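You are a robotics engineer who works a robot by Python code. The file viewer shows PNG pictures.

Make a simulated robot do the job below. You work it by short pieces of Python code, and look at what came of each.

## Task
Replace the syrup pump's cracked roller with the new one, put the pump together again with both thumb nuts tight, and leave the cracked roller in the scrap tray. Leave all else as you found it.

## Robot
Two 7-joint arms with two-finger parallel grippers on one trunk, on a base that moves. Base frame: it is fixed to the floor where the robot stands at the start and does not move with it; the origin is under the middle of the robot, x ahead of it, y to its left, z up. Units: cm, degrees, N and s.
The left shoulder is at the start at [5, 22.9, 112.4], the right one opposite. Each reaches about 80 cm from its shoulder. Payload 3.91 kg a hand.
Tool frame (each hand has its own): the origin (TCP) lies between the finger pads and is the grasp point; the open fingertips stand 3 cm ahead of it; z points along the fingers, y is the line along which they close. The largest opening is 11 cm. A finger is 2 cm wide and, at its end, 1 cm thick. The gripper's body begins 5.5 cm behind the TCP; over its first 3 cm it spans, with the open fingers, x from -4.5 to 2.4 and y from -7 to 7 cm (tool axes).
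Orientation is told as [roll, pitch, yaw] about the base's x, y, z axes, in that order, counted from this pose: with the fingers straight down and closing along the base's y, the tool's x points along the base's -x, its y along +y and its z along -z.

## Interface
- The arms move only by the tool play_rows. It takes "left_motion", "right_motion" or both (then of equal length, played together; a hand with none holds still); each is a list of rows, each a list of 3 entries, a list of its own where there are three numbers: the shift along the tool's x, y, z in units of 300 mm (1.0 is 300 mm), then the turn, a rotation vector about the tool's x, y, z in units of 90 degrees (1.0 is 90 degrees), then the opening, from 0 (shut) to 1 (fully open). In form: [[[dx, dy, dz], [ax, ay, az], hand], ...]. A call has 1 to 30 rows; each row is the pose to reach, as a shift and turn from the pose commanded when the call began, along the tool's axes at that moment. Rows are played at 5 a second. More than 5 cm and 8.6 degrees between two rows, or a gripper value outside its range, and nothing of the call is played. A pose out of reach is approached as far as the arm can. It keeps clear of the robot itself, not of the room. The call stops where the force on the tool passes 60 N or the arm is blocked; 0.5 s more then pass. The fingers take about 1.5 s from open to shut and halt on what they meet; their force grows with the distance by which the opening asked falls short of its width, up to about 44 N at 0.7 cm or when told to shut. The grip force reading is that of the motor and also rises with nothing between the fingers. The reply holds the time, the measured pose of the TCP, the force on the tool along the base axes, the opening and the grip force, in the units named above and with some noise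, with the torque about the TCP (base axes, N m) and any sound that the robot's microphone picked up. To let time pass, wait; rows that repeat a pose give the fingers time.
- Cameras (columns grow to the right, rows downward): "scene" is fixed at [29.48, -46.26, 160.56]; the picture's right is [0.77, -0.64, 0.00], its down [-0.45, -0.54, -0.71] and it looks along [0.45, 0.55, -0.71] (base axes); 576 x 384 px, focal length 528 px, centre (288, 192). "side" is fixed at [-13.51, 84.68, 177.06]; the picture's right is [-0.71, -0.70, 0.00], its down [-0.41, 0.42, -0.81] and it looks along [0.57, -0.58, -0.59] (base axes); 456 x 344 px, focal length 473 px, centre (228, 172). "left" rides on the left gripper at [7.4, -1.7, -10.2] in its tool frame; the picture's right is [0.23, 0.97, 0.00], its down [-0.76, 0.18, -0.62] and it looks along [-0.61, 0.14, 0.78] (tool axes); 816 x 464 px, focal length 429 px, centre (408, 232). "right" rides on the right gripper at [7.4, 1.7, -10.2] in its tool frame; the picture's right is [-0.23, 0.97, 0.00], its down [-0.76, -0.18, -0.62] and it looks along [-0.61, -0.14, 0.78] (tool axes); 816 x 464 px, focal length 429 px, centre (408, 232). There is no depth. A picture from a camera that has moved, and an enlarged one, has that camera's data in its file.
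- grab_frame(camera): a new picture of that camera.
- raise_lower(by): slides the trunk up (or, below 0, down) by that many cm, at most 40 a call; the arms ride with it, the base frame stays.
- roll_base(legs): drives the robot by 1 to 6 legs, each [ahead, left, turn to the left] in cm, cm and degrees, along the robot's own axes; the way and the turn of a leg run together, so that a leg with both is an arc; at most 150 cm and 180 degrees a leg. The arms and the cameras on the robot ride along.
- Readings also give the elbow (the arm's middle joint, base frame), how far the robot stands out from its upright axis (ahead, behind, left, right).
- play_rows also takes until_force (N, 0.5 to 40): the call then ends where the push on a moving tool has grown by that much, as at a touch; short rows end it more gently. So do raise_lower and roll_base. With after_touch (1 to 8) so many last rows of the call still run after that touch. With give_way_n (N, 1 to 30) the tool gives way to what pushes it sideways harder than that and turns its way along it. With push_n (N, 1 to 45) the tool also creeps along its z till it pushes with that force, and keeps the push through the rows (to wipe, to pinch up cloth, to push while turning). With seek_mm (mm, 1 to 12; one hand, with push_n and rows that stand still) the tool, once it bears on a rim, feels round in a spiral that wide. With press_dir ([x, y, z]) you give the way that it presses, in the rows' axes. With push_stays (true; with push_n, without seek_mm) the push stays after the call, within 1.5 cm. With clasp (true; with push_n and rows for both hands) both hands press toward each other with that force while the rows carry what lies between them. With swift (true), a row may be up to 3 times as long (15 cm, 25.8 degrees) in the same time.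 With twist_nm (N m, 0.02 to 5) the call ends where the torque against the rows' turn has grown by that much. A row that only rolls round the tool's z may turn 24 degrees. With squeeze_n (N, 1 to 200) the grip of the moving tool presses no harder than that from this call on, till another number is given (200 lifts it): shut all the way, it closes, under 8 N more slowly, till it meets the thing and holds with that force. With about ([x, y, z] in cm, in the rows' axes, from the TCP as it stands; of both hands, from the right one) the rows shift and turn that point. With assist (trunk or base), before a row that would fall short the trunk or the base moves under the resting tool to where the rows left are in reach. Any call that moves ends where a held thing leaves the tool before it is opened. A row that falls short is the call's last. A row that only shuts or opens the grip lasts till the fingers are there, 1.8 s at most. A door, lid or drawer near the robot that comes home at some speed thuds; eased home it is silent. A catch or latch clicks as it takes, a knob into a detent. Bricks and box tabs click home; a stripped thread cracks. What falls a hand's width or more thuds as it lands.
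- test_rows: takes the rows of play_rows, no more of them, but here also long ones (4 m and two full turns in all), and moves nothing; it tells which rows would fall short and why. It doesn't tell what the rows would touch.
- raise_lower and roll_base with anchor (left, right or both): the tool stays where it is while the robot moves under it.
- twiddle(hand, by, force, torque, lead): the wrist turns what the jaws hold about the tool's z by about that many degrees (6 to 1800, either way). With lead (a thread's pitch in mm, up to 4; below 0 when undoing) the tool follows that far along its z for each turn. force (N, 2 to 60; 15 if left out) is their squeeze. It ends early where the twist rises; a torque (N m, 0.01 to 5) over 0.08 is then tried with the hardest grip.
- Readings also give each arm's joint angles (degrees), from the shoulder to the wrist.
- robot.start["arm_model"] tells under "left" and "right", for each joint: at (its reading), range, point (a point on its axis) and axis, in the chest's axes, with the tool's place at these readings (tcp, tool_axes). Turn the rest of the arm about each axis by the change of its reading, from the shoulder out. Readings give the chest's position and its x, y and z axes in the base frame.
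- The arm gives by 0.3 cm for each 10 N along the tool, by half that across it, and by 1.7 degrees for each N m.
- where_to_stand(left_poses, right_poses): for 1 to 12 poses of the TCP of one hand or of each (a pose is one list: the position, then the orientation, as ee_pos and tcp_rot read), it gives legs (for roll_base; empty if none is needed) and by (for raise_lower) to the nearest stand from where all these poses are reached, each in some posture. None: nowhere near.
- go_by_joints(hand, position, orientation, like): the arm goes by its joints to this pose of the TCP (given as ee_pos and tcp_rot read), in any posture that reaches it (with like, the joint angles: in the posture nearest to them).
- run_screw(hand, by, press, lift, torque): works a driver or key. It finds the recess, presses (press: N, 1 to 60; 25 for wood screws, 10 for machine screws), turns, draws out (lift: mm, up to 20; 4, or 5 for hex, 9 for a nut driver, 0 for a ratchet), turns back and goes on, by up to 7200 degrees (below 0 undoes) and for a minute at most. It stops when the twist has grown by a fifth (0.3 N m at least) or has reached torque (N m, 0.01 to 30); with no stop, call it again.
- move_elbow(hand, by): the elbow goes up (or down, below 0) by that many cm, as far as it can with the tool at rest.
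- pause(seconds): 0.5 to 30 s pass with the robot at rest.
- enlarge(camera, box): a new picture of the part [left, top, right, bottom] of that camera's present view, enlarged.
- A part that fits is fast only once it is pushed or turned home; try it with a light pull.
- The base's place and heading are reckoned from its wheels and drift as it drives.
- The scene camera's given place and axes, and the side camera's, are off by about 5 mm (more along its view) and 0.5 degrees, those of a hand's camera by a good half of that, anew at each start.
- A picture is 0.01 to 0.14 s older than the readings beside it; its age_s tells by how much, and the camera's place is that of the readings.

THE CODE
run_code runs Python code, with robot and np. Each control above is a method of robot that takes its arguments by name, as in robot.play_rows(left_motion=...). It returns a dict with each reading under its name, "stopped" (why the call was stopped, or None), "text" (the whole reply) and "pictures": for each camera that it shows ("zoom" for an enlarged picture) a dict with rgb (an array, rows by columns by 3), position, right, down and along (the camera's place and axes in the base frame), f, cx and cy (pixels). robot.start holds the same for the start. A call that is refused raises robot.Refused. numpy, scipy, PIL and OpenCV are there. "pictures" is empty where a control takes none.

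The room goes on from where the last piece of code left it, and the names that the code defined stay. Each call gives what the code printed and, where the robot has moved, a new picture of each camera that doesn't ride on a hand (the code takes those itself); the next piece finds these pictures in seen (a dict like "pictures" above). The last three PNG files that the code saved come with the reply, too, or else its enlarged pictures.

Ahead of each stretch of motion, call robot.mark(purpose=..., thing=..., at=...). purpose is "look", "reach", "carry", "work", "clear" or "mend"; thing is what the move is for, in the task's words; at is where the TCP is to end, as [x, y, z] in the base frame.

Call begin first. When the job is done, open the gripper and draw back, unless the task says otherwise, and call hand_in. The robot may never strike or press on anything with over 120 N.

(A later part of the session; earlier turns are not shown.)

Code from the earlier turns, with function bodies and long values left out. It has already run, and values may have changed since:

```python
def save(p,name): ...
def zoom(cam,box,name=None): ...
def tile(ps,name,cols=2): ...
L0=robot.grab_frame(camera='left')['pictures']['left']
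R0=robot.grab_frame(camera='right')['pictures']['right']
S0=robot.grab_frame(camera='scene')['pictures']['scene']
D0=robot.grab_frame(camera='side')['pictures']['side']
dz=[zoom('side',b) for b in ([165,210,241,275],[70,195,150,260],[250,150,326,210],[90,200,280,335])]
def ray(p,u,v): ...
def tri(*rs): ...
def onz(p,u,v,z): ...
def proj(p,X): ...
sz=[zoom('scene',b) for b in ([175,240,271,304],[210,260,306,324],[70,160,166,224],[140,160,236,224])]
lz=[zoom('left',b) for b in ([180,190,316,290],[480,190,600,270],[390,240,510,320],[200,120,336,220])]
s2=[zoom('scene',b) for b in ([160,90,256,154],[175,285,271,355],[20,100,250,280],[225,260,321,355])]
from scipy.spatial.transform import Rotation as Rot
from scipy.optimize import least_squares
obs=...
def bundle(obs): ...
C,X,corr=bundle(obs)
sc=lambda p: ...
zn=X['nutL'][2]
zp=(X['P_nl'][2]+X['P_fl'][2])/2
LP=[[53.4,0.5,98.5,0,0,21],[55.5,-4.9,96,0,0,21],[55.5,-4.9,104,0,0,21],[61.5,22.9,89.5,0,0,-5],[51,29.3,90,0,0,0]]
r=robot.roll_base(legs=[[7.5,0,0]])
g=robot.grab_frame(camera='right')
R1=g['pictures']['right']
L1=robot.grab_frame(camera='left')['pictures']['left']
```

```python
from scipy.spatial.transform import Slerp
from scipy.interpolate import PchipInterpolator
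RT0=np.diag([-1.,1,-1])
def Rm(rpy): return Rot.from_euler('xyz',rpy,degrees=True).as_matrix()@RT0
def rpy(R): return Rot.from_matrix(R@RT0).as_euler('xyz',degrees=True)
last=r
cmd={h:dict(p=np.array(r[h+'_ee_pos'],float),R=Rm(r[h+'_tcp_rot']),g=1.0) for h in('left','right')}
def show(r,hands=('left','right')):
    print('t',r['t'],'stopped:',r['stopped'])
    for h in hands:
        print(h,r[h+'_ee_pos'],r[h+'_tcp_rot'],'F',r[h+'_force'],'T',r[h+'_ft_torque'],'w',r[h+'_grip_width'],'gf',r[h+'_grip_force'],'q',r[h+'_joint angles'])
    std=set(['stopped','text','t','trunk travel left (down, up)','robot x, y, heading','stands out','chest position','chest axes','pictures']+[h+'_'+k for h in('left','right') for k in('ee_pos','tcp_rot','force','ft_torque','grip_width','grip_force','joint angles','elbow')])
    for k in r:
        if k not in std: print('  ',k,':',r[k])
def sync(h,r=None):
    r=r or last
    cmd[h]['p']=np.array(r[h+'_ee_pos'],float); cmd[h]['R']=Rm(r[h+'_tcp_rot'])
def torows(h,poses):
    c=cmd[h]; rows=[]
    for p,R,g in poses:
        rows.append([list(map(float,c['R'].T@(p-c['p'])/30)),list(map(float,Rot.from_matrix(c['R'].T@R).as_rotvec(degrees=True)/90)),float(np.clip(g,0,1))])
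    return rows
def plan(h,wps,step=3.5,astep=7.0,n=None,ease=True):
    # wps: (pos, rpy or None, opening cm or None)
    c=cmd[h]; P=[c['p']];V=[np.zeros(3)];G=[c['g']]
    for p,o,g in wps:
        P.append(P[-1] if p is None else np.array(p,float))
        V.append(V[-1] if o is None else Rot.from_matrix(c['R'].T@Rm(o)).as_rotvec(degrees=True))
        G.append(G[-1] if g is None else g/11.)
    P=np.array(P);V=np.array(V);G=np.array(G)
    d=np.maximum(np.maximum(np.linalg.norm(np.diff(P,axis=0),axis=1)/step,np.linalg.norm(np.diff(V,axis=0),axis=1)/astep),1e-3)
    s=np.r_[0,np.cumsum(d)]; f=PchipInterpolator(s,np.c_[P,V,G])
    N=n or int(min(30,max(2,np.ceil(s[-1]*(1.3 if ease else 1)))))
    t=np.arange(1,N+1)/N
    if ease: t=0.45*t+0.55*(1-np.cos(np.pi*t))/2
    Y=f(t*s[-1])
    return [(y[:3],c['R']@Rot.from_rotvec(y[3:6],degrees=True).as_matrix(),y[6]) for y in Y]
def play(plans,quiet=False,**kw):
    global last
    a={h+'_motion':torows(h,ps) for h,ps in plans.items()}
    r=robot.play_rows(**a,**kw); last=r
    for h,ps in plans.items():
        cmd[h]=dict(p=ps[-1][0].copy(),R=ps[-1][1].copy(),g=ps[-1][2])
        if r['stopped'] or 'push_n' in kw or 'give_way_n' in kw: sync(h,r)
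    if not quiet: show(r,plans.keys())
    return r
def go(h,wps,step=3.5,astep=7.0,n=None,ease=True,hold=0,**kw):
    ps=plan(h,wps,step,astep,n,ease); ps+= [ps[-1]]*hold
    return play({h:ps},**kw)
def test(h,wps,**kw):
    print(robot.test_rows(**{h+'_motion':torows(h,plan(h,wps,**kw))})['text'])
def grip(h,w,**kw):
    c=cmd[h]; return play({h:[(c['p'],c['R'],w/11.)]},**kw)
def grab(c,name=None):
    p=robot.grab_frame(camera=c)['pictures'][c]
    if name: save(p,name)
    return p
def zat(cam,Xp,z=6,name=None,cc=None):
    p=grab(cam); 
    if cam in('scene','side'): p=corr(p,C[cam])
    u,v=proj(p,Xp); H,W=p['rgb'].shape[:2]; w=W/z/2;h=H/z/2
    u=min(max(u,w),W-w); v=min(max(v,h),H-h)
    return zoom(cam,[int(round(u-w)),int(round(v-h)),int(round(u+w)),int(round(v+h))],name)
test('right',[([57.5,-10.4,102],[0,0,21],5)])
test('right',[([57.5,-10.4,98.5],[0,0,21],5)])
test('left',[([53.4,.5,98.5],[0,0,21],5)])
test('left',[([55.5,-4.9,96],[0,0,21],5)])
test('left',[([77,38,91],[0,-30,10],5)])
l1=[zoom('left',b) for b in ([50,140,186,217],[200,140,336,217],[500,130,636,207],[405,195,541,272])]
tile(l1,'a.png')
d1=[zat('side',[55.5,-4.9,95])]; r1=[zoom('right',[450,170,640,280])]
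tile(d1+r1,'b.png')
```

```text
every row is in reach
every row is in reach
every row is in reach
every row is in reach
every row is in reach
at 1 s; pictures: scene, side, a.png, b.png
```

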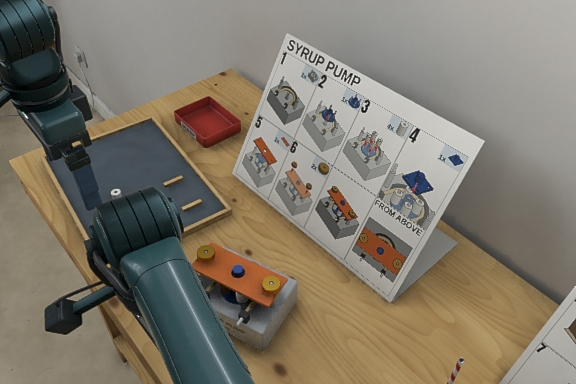

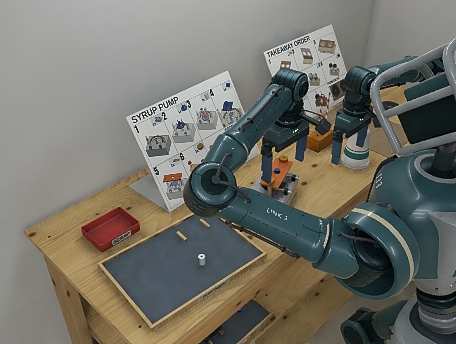

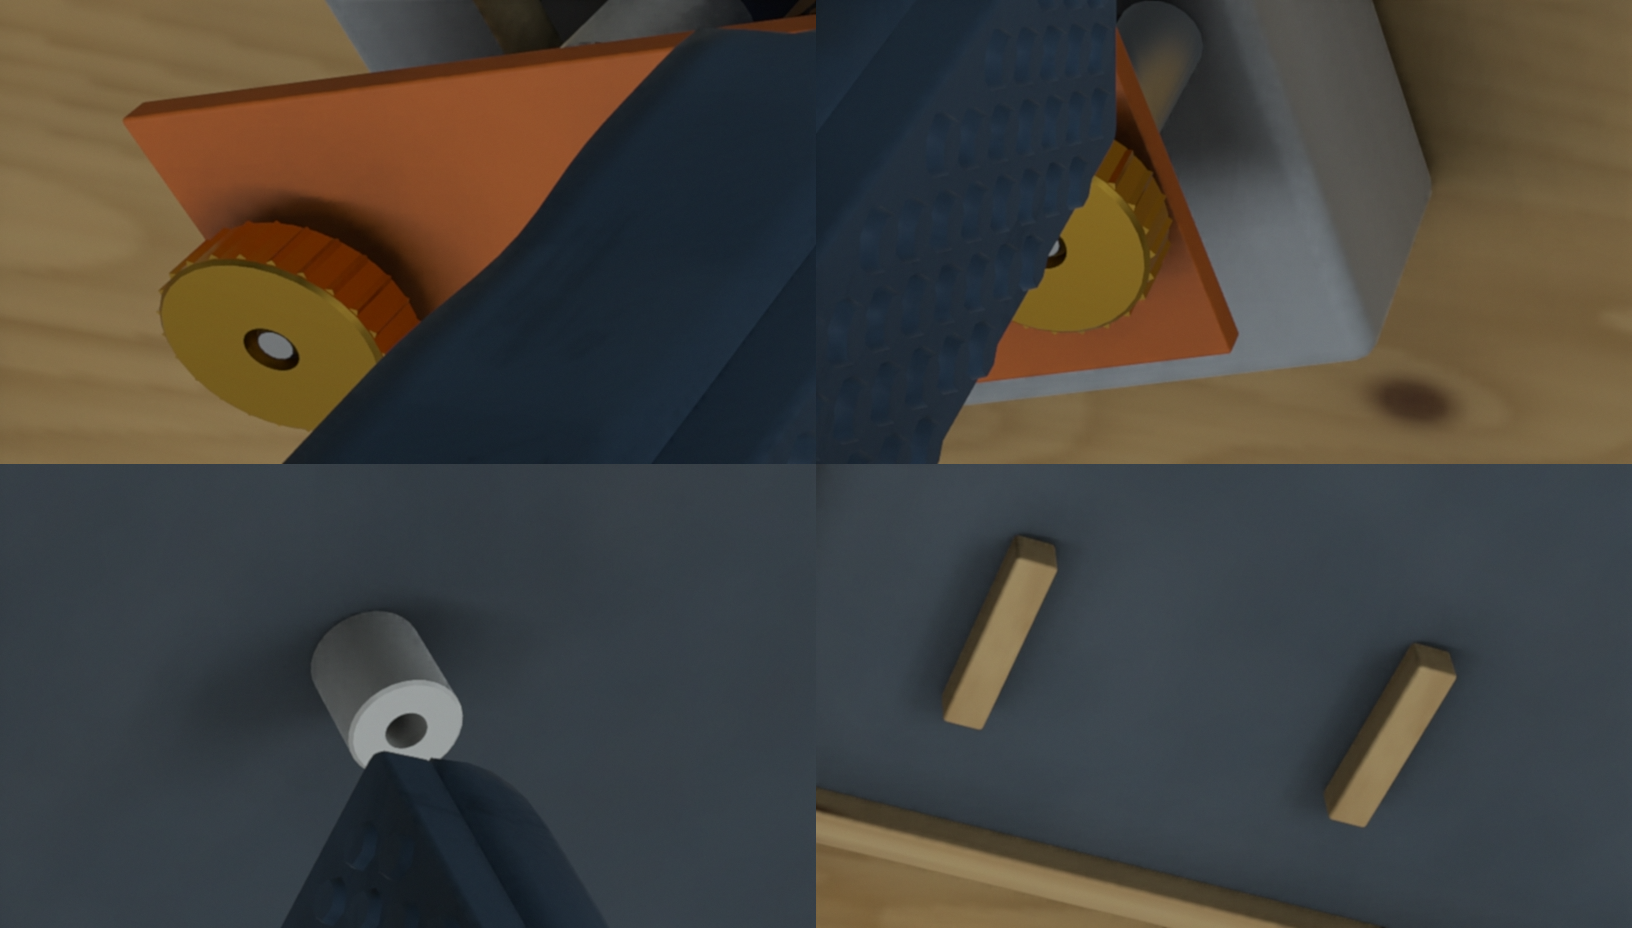

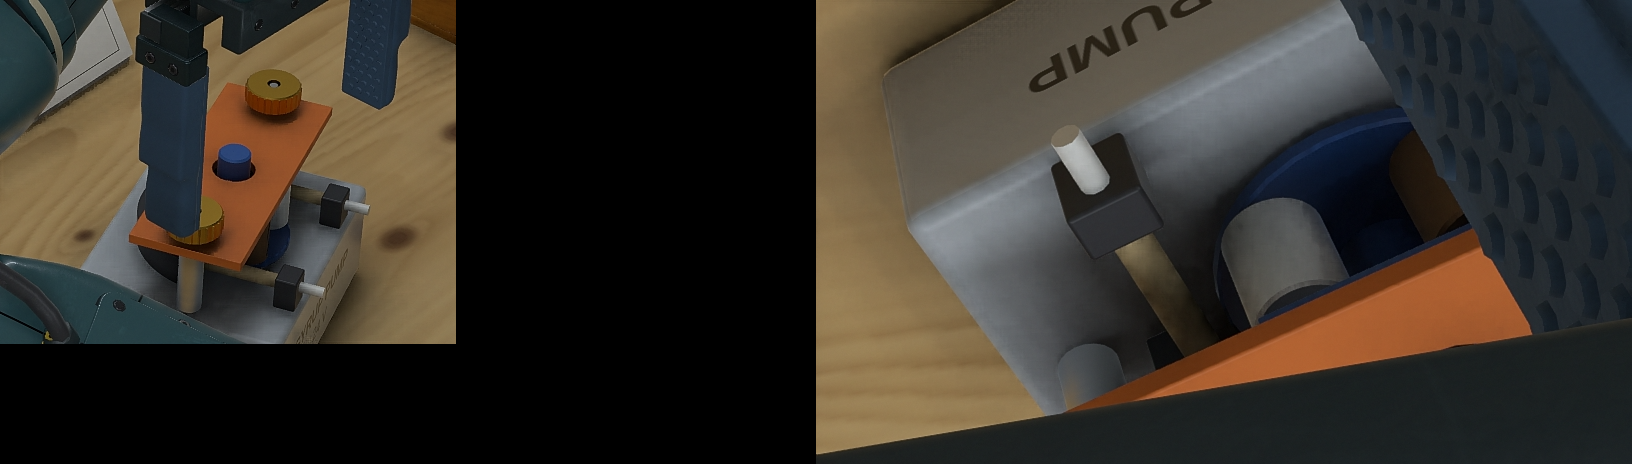

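```python
obs+=[('nutR','scene',sz[1],944-576,138),('nutR','left',l1[0],271,349),('nutR','side',d1[0],274,83),
('P_nr','scene',sz[1],929-576,277),('P_nr','left',l1[0],123,120),('P_nr','side',d1[0],332,107),('P_fr','scene',sz[1],1042-576,111),('P_fr','side',d1[0],230,83),
('P_fl','side',d1[0],129,236),('P_nl','side',d1[0],239,264),('P_fl','left',l1[1],1230-816,352),('roller','left',l1[2],406,730-464),('k2','left',l1[1],1414-816,401)]
C,X,corr=bundle(obs)
for k in C: print(k,C[k].round(2))
for k in X:
    if k[0] in 'Pnr': print(k,X[k].round(2))
robot.mark(purpose='reach',thing='right thumb nut',at=[57.5,-10.4,98.6])
r=go('right',[([X['nutR'][0],X['nutR'][1],102.5],[0,0,21],5)])
R2=grab('right','a.png')
r2=[zat('right',X['nutR'],4),zat('right',X['nutL'],4),zat('right',X['P_nr'],4),zat('right',X['P_nl'],4)]
tile(r2,'b.png')
```

```text
bad P_nl side [2.5 1.5]
scene [ 1.13 -0.09 -0.15 -0.32 -0.24 -0.17]
side [-0.39  0.71  0.12  0.05  0.01  0.16]
left [-0.27 -0.01 -0.05  0.1  -0.09 -0.  ]
right [ 0.18 -0.07  0.05 -0.01 -0.08 -0.07]
P_fl [55.88  2.59 95.07]
P_fr [ 60.78 -10.63  95.17]
P_nl [50.67  0.61 95.04]
P_nr [ 55.62 -12.62  95.15]
nutL [53.66  0.46 96.57]
nutR [ 57.8 -10.5  96.6]
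roller [51.3  29.56 88.42]
t 3.4 stopped: None
right [57.8, -10.49, 102.71] [0.0, 0.2, 21.3] F [-0.7, -0.2, -0.1] T [0.0, 0.02, -0.01] w 4.99 gf 0.0 q [103.4, 26.4, -92.7, 84.7, -78.2, 94.4, -142.8]
   right joints allow a turn about the tool's z of : [330.0, -30.0]
at 3 s; pictures: scene, side, a.png, b.png
```

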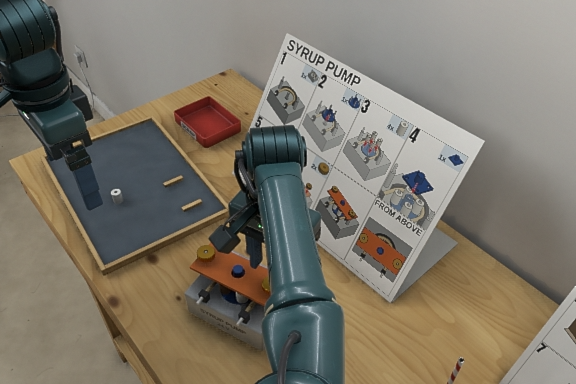

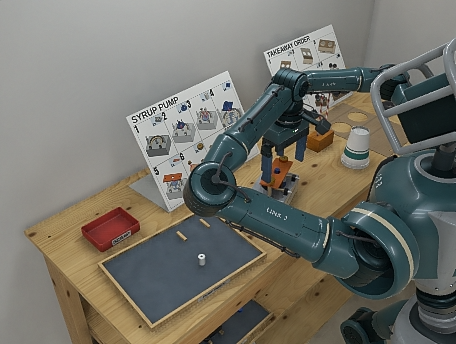

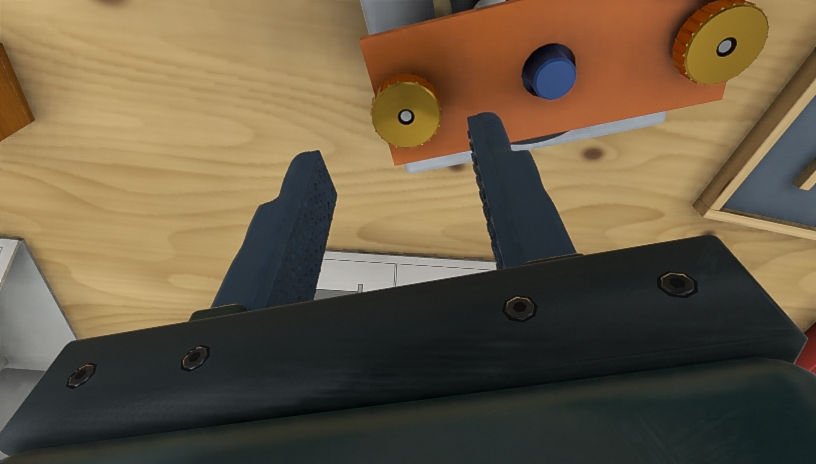

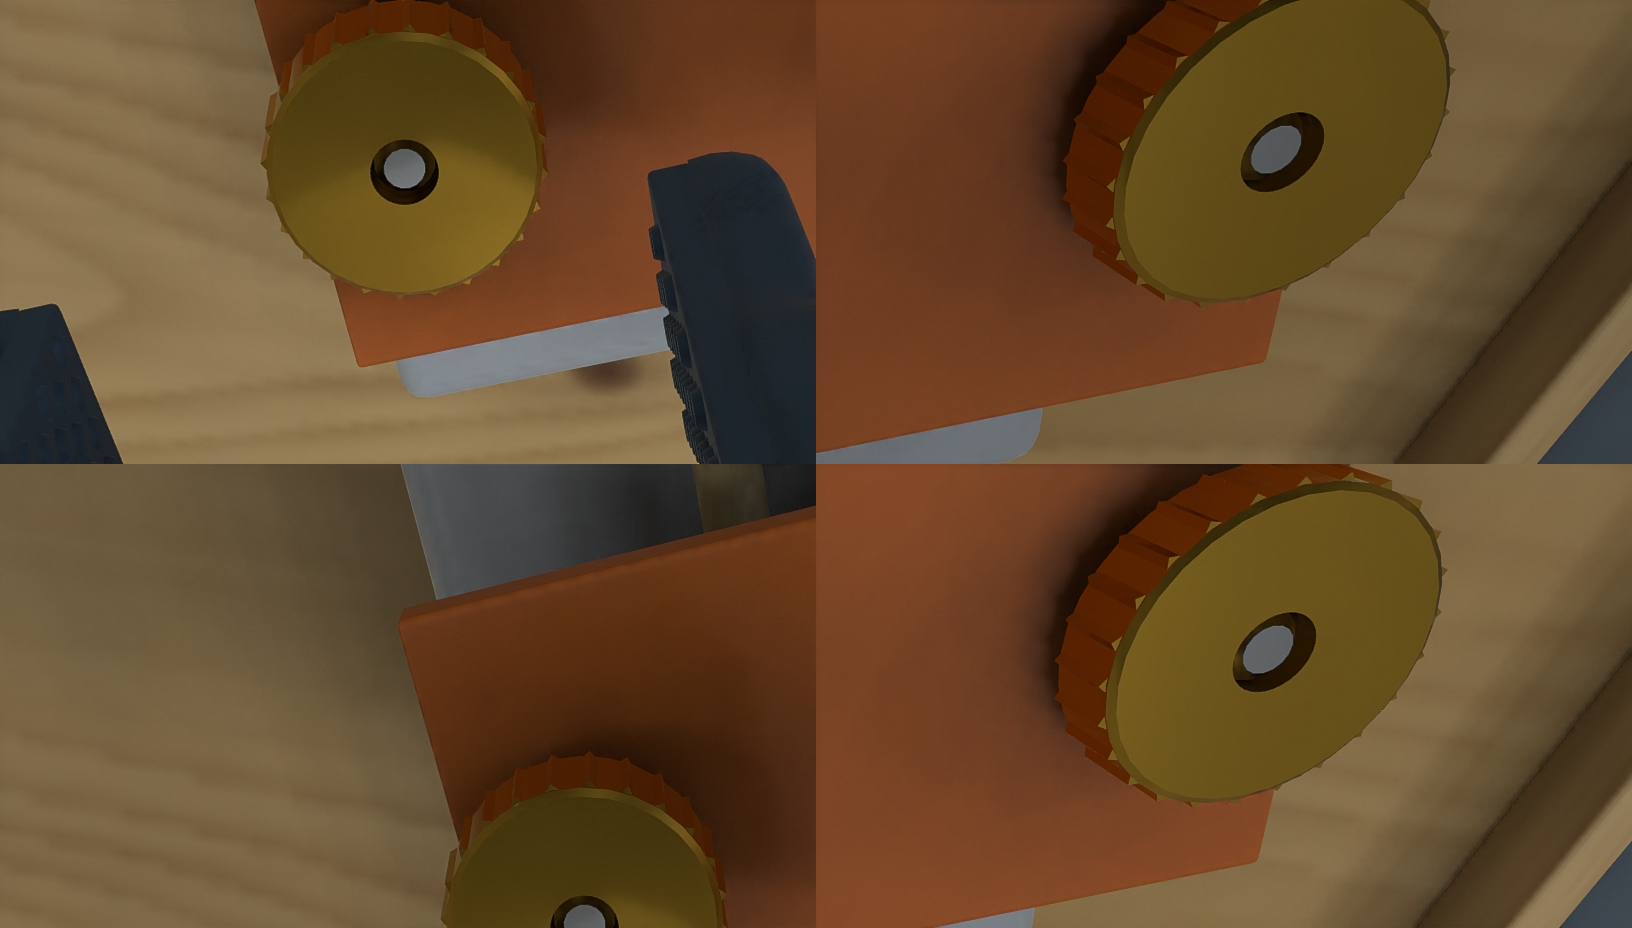

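```python
fr=[zoom('right',[260,135,396,212]),zoom('right',[410,100,546,177])]
fl=[zoom('left',[175,98,311,175]),zoom('left',[495,165,631,242])]
tile(fr+fl,'a.png')
for p in fr+fl: print(p['f'],p['cx'],p['cy'])
l2=[zat('left',X['nutR']+[0,0,2],4)]; d2=[zat('side',X['nutR']+[0,0,2],6)]
tile(l2+d2,'b.png')
st2=last
```

```text
2573.5 888.0 583.0
2573.5 -12.0 793.0
2573.5 1398.0 805.0
2573.5 -522.0 403.0
at 3 s; pictures: a.png, b.png
```

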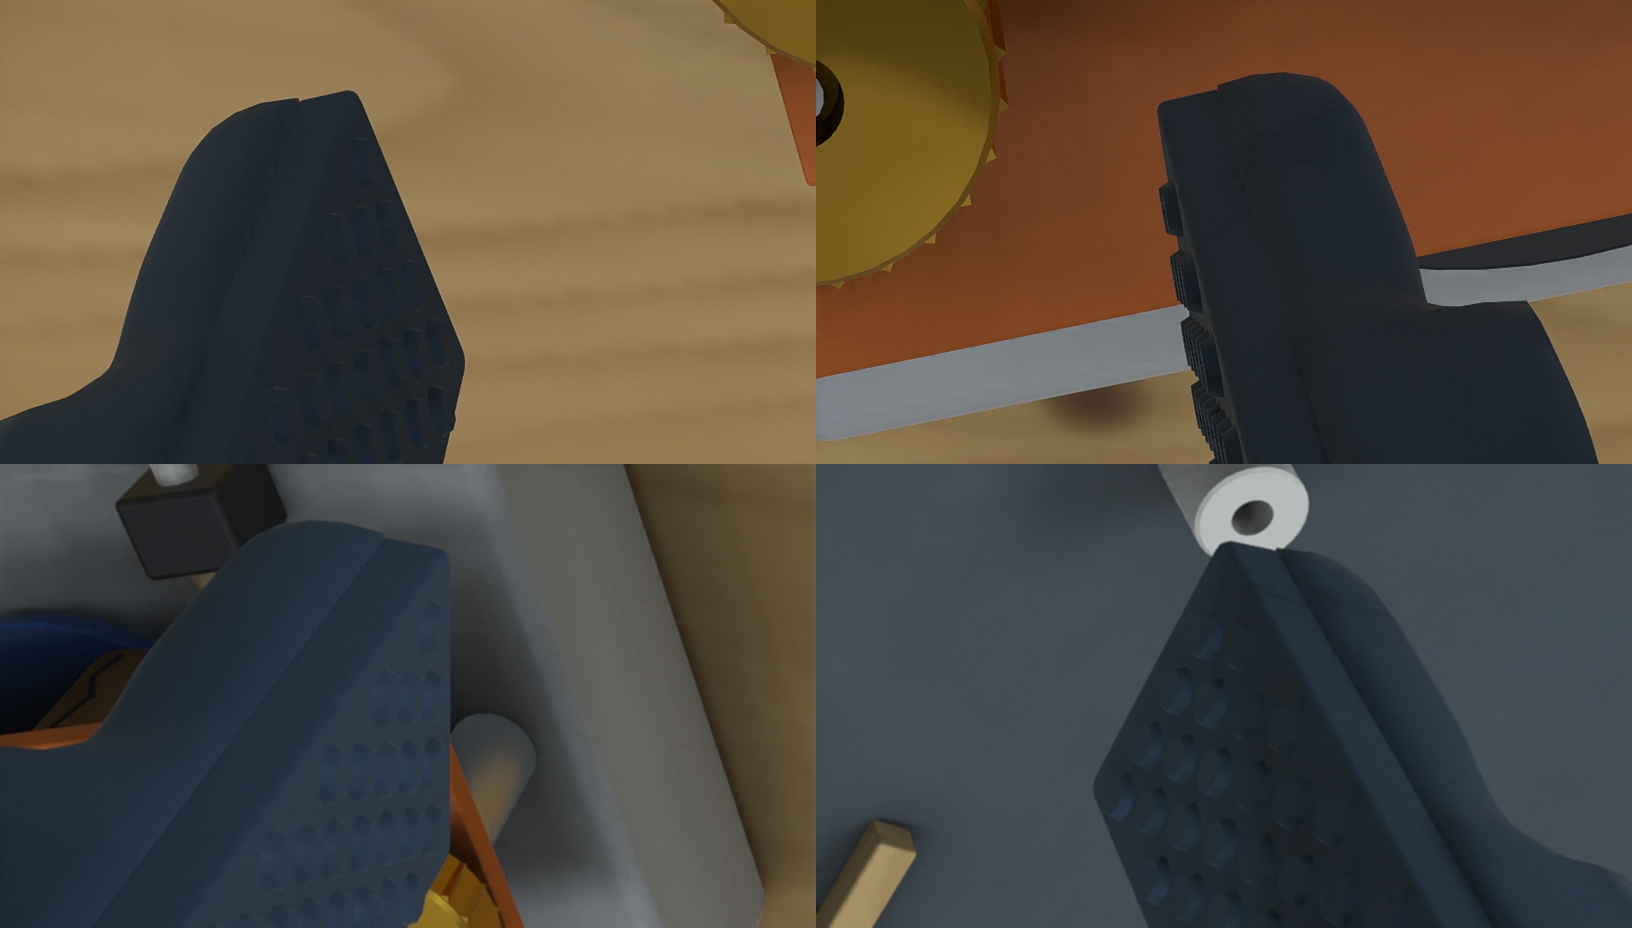

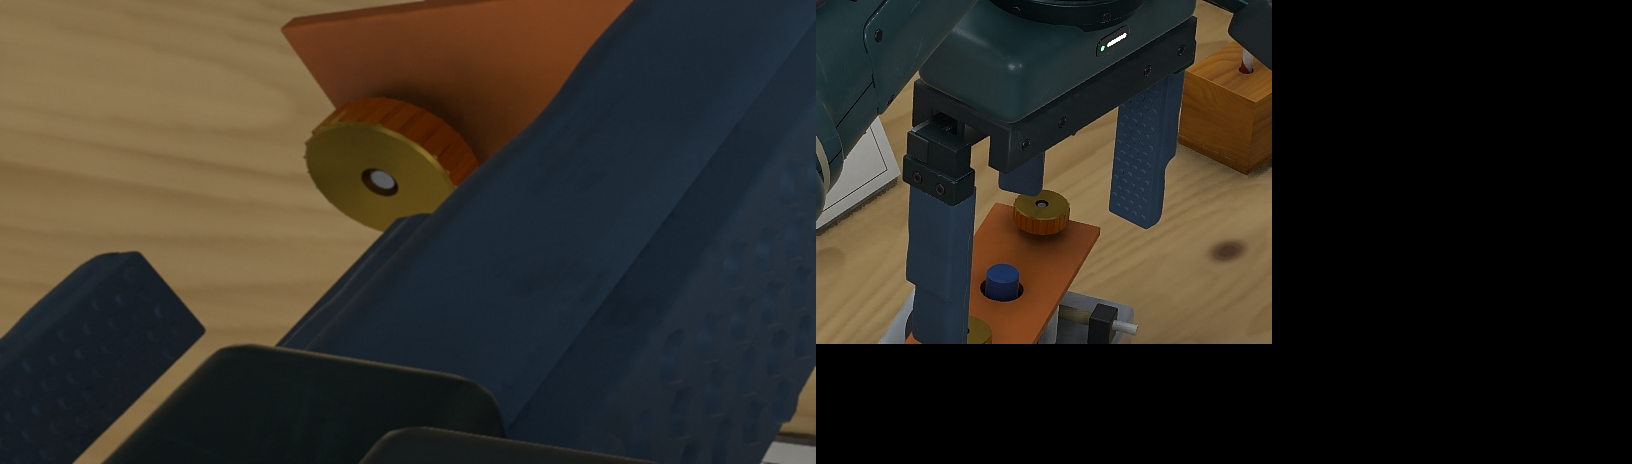

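```python
def camR(p):
    M=np.c_[p['right'],p['down'],p['along']]; U,_,Vt=np.linalg.svd(M); return U@Vt
mts={'left':[],'right':[]}
def addmount(h,p,r):
    R=Rm(r[h+'_tcp_rot']); t=R.T@(p['position']-np.array(r[h+'_ee_pos'])); mts[h].append((t,R.T@camR(p)))
addmount('left',L0,robot.start);addmount('right',R0,robot.start);addmount('right',R2,st2);addmount('left',fl[0],st2)
addmount('left',L1,{'left_ee_pos':[41.08, 11.11, 114.69],'left_tcp_rot':[0,0,0]});addmount('right',R1,{'right_ee_pos':[39.32, -15.18, 107.38],'right_tcp_rot':[-.1,.1,-.1]})
def mount(h): return np.mean([m[0] for m in mts[h]],0),Rot.from_matrix([m[1] for m in mts[h]]).mean().as_matrix()
for h in mts:
    t,R=mount(h)
    for m in mts[h]: print(h,m[0].round(2),Rot.from_matrix(R.T@m[1]).as_rotvec(degrees=True).round(2))
def toolpose(h,p):
    t,R=mount(h); Rt=camR(p)@R.T; return p['position']-Rt@t,Rt
full=dict(f=428.9,cx=408.,cy=232.)
fobs=[('right',full,560.0,96.6,1,1,11.03),('right',full,560.9,150.5,-1,1,11.03),('right',full,240.5,167.5,1,-1,11.03),('right',full,263.7,210.5,-1,-1,11.03),
('right',fr[0],355,89,1,-1,4.99),('right',fr[0],467,359,-1,-1,4.99),('right',fr[1],1157-816,102,1,1,4.99),
('left',fl[0],449,551-464,1,-1,11.01),('left',fl[0],450,852-464,-1,-1,11.01),('left',fl[1],1222-816,539-464,1,1,11.01),('left',fl[1],1091-816,787-464,-1,1,11.01)]
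obs+=[('nutR','right',r2[0],404.5,172),('nutL','right',r2[1],1282.5-816,152),('P_fr','right',r2[0],358,368),('P_fl','right',r2[1],1266-816,362),('P_nr','right',r2[2],398,626-464)]
def cc(cam,p,c=None):
    c=C[cam] if c is None else c
    if cam in('scene','side'): return corr(p,c)
    _,Rt=toolpose(cam,p); return corr(p,np.r_[Rt@c[:3],Rt@c[3:]])
def bundle2(obs,fobs,verbose=True):
    cnt={}
    for o in obs: cnt[o[0]]=cnt.get(o[0],0)+1
    obs=[o for o in obs if cnt[o[0]]>1]
    names=sorted(set(o[0] for o in obs)); cams=['scene','side','left','right']
    X0=np.array([tri(*[ray(o[2],o[3],o[4]) for o in obs if o[0]==n])[0] for n in names])
    Rts=[toolpose(o[1],o[2])[1] if o[1] in mts else np.eye(3) for o in obs]
    keys=sorted(set((o[1],)+tuple(o[2]['position']) for o in obs if o[1] in mts))
    ki=[keys.index((o[1],)+tuple(o[2]['position'])) if o[1] in mts else -1 for o in obs]
    Rc=[camR(o[2]) for o in obs]; M={h:mount(h) for h in mts}; nk=len(keys)
    def res(x):
        Cc=x[:24].reshape(4,6); fa=x[24:27]; K=x[27:27+6*nk].reshape(-1,6); Xx=x[27+6*nk:].reshape(-1,3); r=[]
        dR=Rot.from_rotvec(np.radians(Cc[:,3:])).as_matrix(); dK=Rot.from_rotvec(np.radians(K[:,3:])).as_matrix()
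        for (n,c,p,u,v),Rt,Rk,k in zip(obs,Rts,Rc,ki):
            i=cams.index(c); pos=p['position']+Rt@Cc[i,:3]; R=Rt@dR[i]@Rt.T@Rk
            if k>=0: pos=pos+K[k,:3]; R=dK[k]@R
            d=R.T@(Xx[names.index(n)]-pos)
            r+=[(p['cx']+p['f']*d[0]/d[2]-u)/1.5,(p['cy']+p['f']*d[1]/d[2]-v)/1.5]
        for h,p,u,v,sx,sy,w in fobs:
            i=cams.index(h); d=(dR[i]@M[h][1]).T@(np.array([sx*(1+fa[0]),sy*(w/2+fa[1]),3+fa[2]])-M[h][0]-Cc[i,:3]); s=p['f']/429*.4
            r+=[(p['cx']+p['f']*d[0]/d[2]-u)/s,(p['cy']+p['f']*d[1]/d[2]-v)/s]
        for i in range(4):
            s=1 if i<2 else .55
            r+=list(Cc[i,:3]/(0.5*s))+list(Cc[i,3:]/(0.4*s))
        r+=list(fa/[.1,.1,.05])+list((K/[.04,.04,.04,.05,.05,.05]).ravel())
        return np.array(r)
    s=least_squares(res,np.r_[np.zeros(27+6*nk),X0.ravel()],loss='soft_l1',f_scale=2)
    r=res(s.x)
    for i,o in enumerate(obs+fobs):
        if abs(r[2*i:2*i+2]).max()>2: print('bad',o[0],o[1] if i<len(obs) else o[2:],r[2*i:2*i+2].round(1))
    Cn=dict(zip(cams,s.x[:24].reshape(4,6)))
    if verbose:
        print('finger',s.x[24:27].round(3))
        for k in Cn: print(k,Cn[k].round(2))
    return Cn,dict(zip(names,s.x[27+6*nk:].reshape(-1,3)))
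C,X=bundle2(obs,fobs)
for k in X:
    if k[0] in 'Pnrk': print(k,X[k].round(2))
tp,Rt=toolpose('right',R2); print(tp,rpy(Rt))
q=cc('right',r2[0]); zn=X['nutR'][2]
print(onz(q,404.5,172,zn),'dia',np.linalg.norm(onz(q,266,165,zn)-onz(q,543,172,zn)),'hole',np.linalg.norm(onz(q,370,172,zn)-onz(q,439,172,zn)))
for dz_ in(.8,1,1.2,1.4): print(dz_,np.linalg.norm(onz(cc('right',r2[2]),590,754-464,zn-dz_)[:2]-X['nutR'][:2]))
```

```text
left [  7.2   -1.82 -10.1 ] [ 0.08  0.11 -0.08]
left [  7.32  -1.72 -10.2 ] [-0.06 -0.06  0.04]
left [  7.31  -1.72 -10.21] [-0.02 -0.06  0.03]
right [  7.3    1.62 -10.25] [-0.01  0.01 -0.07]
right [  7.53   1.78 -10.24] [ 0.   -0.08  0.1 ]
right [  7.31   1.64 -10.34] [ 0.01  0.07 -0.03]
bad P_nl side [2.4 1.3]
finger [-0.025  0.097  0.015]
scene [ 0.61  0.7  -0.15 -0.37 -0.28 -0.31]
side [-0.13 -0.21 -0.06  0.07 -0.01  0.08]
left [ 0.46 -0.07 -0.4  -0.17  0.07  0.1 ]
right [-0.22  0.36 -0.21  0.06  0.02  0.24]
P_fl [55.15  2.64 95.91]
P_fr [ 60.02 -10.42  96.01]
P_nl [50.04  0.68 95.86]
P_nr [ 54.91 -12.35  95.94]
k1 [48.13  3.38 86.17]
k2 [62.81  3.78 86.12]
k3 [ 53.22 -17.06  86.01]
k4 [39.55  9.47 86.03]
k5 [87.36 37.24 85.89]
nutL [52.97  0.52 97.37]
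nutR [ 57.05 -10.27  97.37]
roller [50.73 29.24 89.3 ]
[ 57.62528577 -10.46455923 102.67589731] [2.54181405e-03 2.02490109e-01 2.11718691e+01]
[ 57.02 -10.28  97.37] dia 2.685702887513807 hole 0.6760177512462232
0.8 1.439910007976487
1 1.3692803790480916
1.2 1.3095503109693862
1.4 1.2389148244876462
at 3 s; pictures: none, as the robot has not moved
```

```python
cmd['right']['p']=np.array([57.72,-10.48,102.68]); cmd['right']['R']=Rm([0,0.15,21.2])
r=go('right',[([57.15,-10.3,100.4],[0,0,-45],5)]); st3=r
R3=grab('right','a.png'); addmount('right',R3,r); print(mts['right'][-1][0])
r3=[zat('right',X['nutR'],4),zat('right',X['P_nr'],4),zat('right',X['P_fr'],4),zat('left',X['nutR']+[0,0,1],4)]
tile(r3,'b.png')
```

```text
t 6.5 stopped: None
right [57.14, -10.41, 100.42] [0.4, -0.1, -45.3] F [-1.6, 0.8, -0.1] T [-0.02, -0.02, 0.0] w 4.99 gf 0.1 q [103.9, 27.3, -97.0, 87.8, -77.9, 89.6, -75.0]
   right joints allow a turn about the tool's z of : [260.0, -90.0]
[  7.24615871   1.75809787 -10.13063551]
at 6 s; pictures: scene, side, a.png, b.png
```

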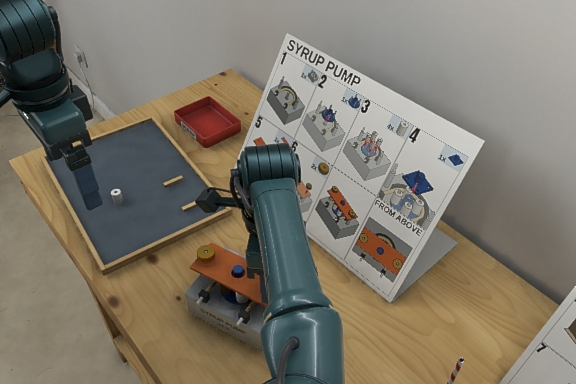

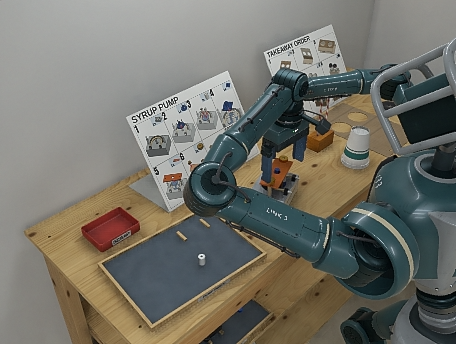

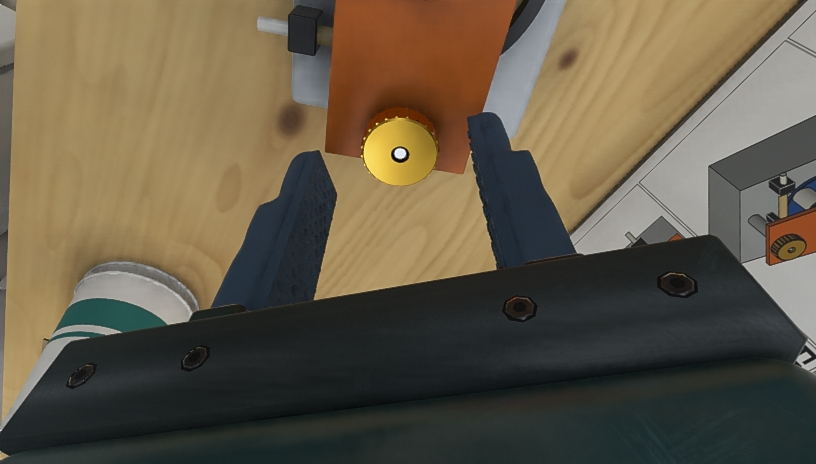

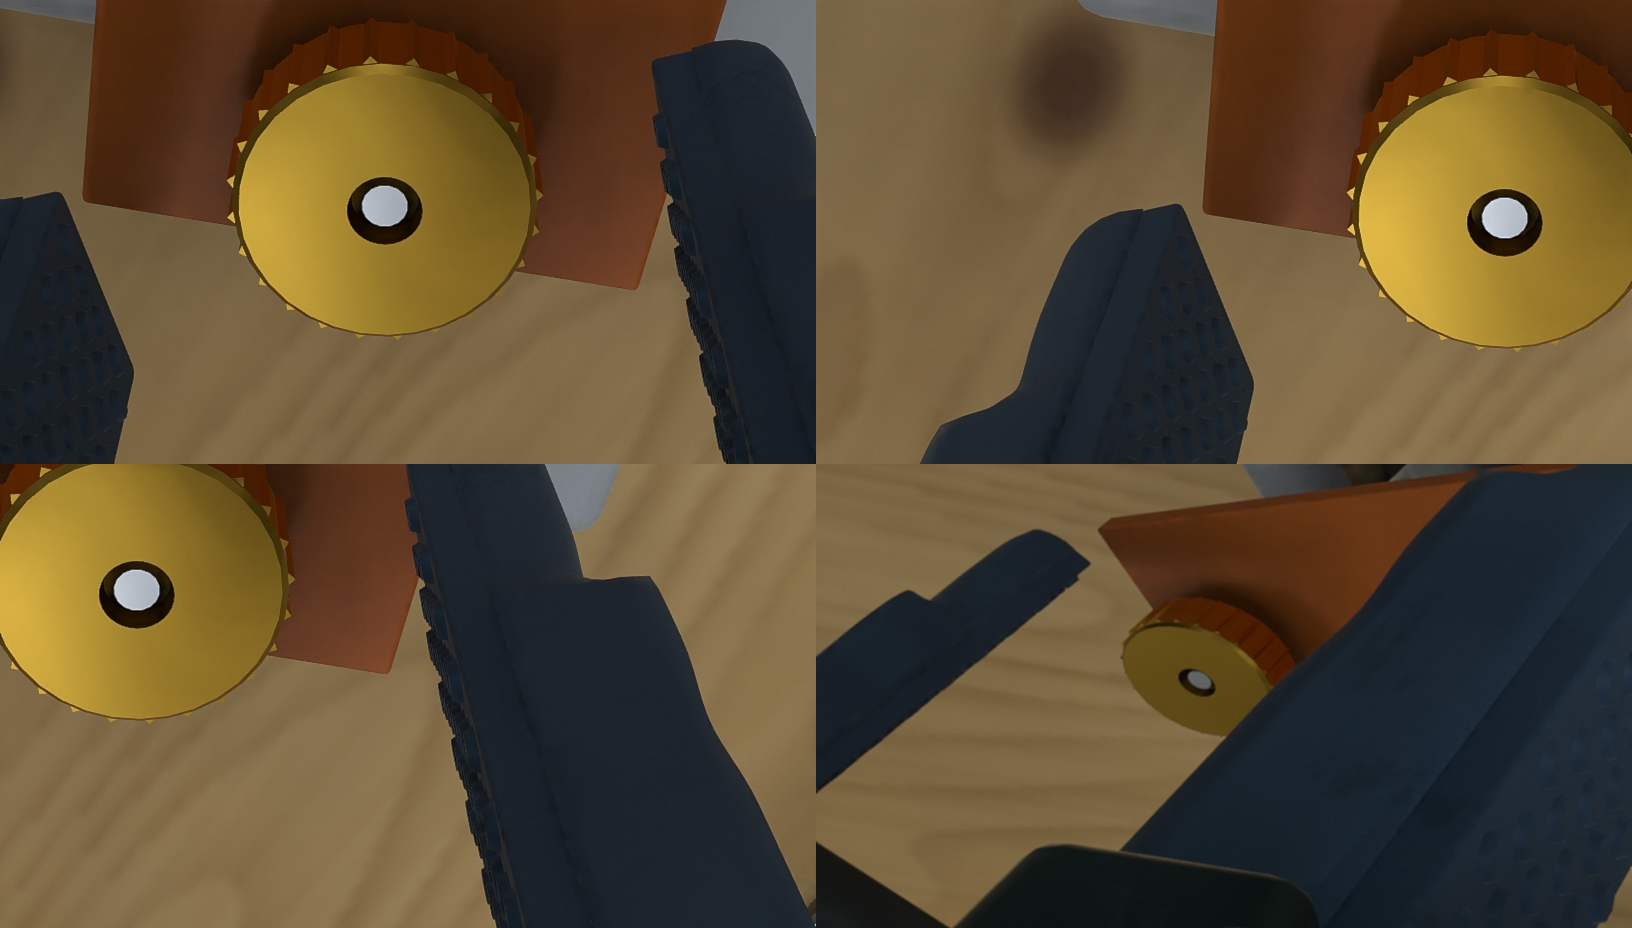

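```python
obs+=[('nutR','right',r3[0],385,210.5),('P_nr','right',r3[0],82,201),('P_fr','right',r3[0],636,291),('k3','right',r3[1],1069-816,87)]
C,X=bundle2(obs,fobs)
for k in X:
    if k[0] in 'Pnrk': print(k,X[k].round(2))
tp,Rt=toolpose('right',R3); print(tp,rpy(Rt))
q=cc('right',r3[0]); zn=X['nutR'][2]
print(onz(q,385,210.5,zn),'dia',np.linalg.norm(onz(q,233,203,zn)-onz(q,537,200,zn)))
for dz_ in(.8,1,1.2,1.4): print(dz_,np.linalg.norm(onz(q,390,22,zn-dz_)[:2]-X['nutR'][:2]))
print(np.linalg.norm(X['nutR']-X['nutL']),np.linalg.norm(X['P_nr']-X['P_fr']),np.linalg.norm(X['P_fl']-X['P_fr']))
print(mount('right')[0])
```

```text
bad P_nl side [2.4 1.3]
finger [-0.027  0.085  0.015]
scene [ 0.61  0.6  -0.07 -0.37 -0.3  -0.3 ]
side [-0.21 -0.2   0.    0.12 -0.05  0.1 ]
left [ 0.46 -0.07 -0.36 -0.19  0.01  0.08]
right [-0.2   0.35 -0.2   0.04 -0.04  0.23]
P_fl [55.22  2.66 95.89]
P_fr [ 60.14 -10.41  95.92]
P_nl [50.11  0.69 95.82]
P_nr [ 54.99 -12.36  95.89]
k1 [48.2   3.39 86.11]
k2 [62.9   3.8  86.07]
k3 [ 53.3  -17.06  85.95]
k4 [39.59  9.5  86.02]
k5 [87.48 37.31 85.88]
nutL [53.03  0.54 97.34]
nutR [ 57.15 -10.28  97.31]
roller [50.78 29.28 89.27]
[ 57.22535936 -10.45041673 100.30556344] [ 2.67306125e-01 -3.54650772e-02 -4.53210132e+01]
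[ 57.21 -10.26  97.31] dia 2.6500000000000004
0.8 1.3727925745544007
1 1.2922909855662856
1.2 1.2074089959247007
1.4 1.1269840380697815
11.56848678024363 5.506206218234519 13.960227892236224
[  7.34688343   1.70018645 -10.24116559]
at 6 s; pictures: none, as the robot has not moved
```

```python
def est(h,r=None):
    # best estimate of the tool's pose: readings and camera place, averaged
    r=r or last; tp,Rt=toolpose(h,grab(h))
    return (tp+np.array(r[h+'_ee_pos']))/2, Rot.from_matrix([Rt,Rm(r[h+'_tcp_rot'])]).mean().as_matrix()
def resync(h,a=1.0):
    p,R=est(h); cmd[h]['p']=cmd[h]['p']*(1-a)+a*p; cmd[h]['R']=Rot.from_matrix([cmd[h]['R'],R]).mean(weights=[1-a+1e-9,a]).as_matrix()
resync('right',0.7)
r=go('right',[([57.18,-10.28,99.2],[0,0,-45],3.8)],n=3)
print(est('right')[0],rpy(est('right')[1]))
r4=[zat('right',X['nutR'],4),zat('left',X['nutR'],6)]
robot.mark(purpose='work',thing='right thumb nut',at=[57.18,-10.28,100.5])
r=robot.twiddle(hand='right',by=-70,force=20,torque=0.9,lead=-1.5); last=r; show(r,['right'])
r4+=[zat('right',X['nutR'],4),zat('left',X['nutR'],6)]
tile(r4,'a.png')
```

```text
t 7.4 stopped: None
right [57.39, -10.26, 99.25] [0.4, -0.2, -45.0] F [-0.8, 0.4, -0.1] T [0.0, -0.04, 0.02] w 3.82 gf 0.0 q [102.7, 27.2, -97.5, 87.9, -78.9, 88.5, -75.1]
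   right joints allow a turn about the tool's z of : [260.0, -90.0]
[ 57.32278427 -10.2686538   99.20772772] [  0.32653499  -0.15459478 -45.05854358]
t 11.6 stopped: None
right [57.27, -10.24, 99.2] [-0.1, -0.2, 25.2] F [0.1, -0.3, 0.5] T [0.0, -0.02, 0.01] w 4.08 gf 0.0 q [95.4, 27.5, -87.7, 87.9, -85.5, 94.8, -144.5]
   left_mean force : [-0.32, -0.07, 0.08]
   right_mean force : [0.09, -0.51, 0.35]
   fingers rolled : -70.0
   strokes : 2
at 12 s; pictures: scene, side, a.png
```

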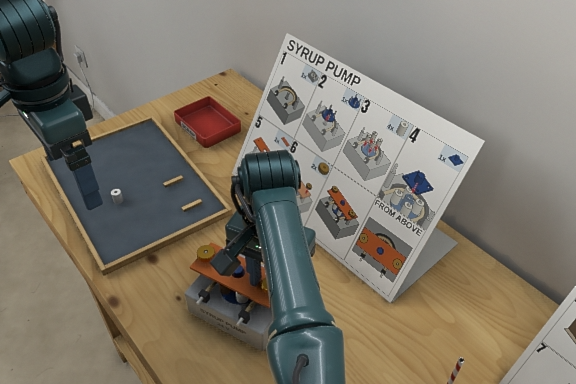

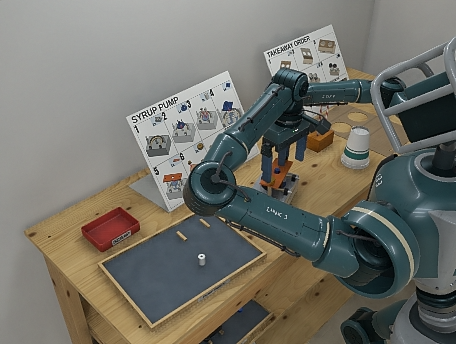

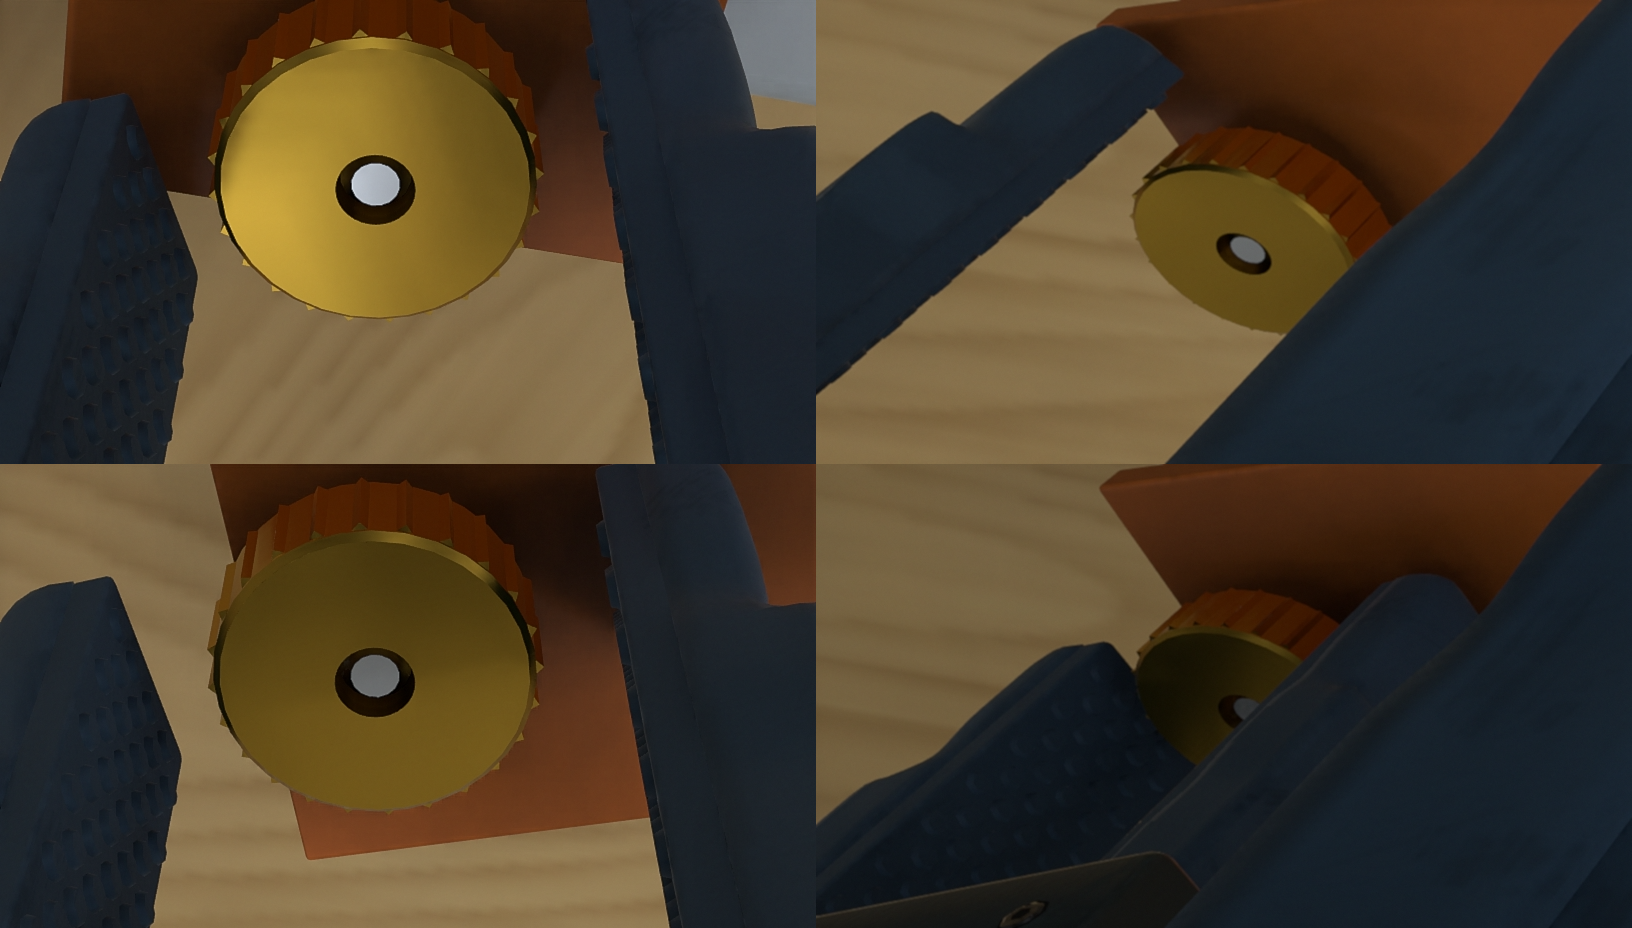

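```python
r=robot.twiddle(hand='right',by=-650,force=20,torque=0.9,lead=-1.5); last=r; show(r,['right'])
print(est('right')[0],rpy(est('right')[1]))
r5=[zat('right',X['nutR'],4),zat('left',X['nutR'],6),zat('side',X['nutR'],6),zat('scene',X['nutR'],4)]
tile(r5,'a.png')
```

```text
t 40.9 stopped: None
right [57.16, -10.25, 99.76] [-0.1, 0.3, -44.5] F [-1.1, 0.1, -1.0] T [0.03, 0.01, 0.02] w 4.09 gf 0.1 q [90.0, 26.6, -79.1, 87.3, -90.2, 100.9, -74.8]
   left_mean force : [-0.2, -0.14, 0.13]
   right_mean force : [-0.33, -0.49, -2.23]
   fingers rolled : -650.0
   strokes : 5
[ 57.21423698 -10.27521461  99.67400046] [ -0.10488792   0.32272984 -44.55489236]
at 41 s; pictures: scene, side, a.png
```

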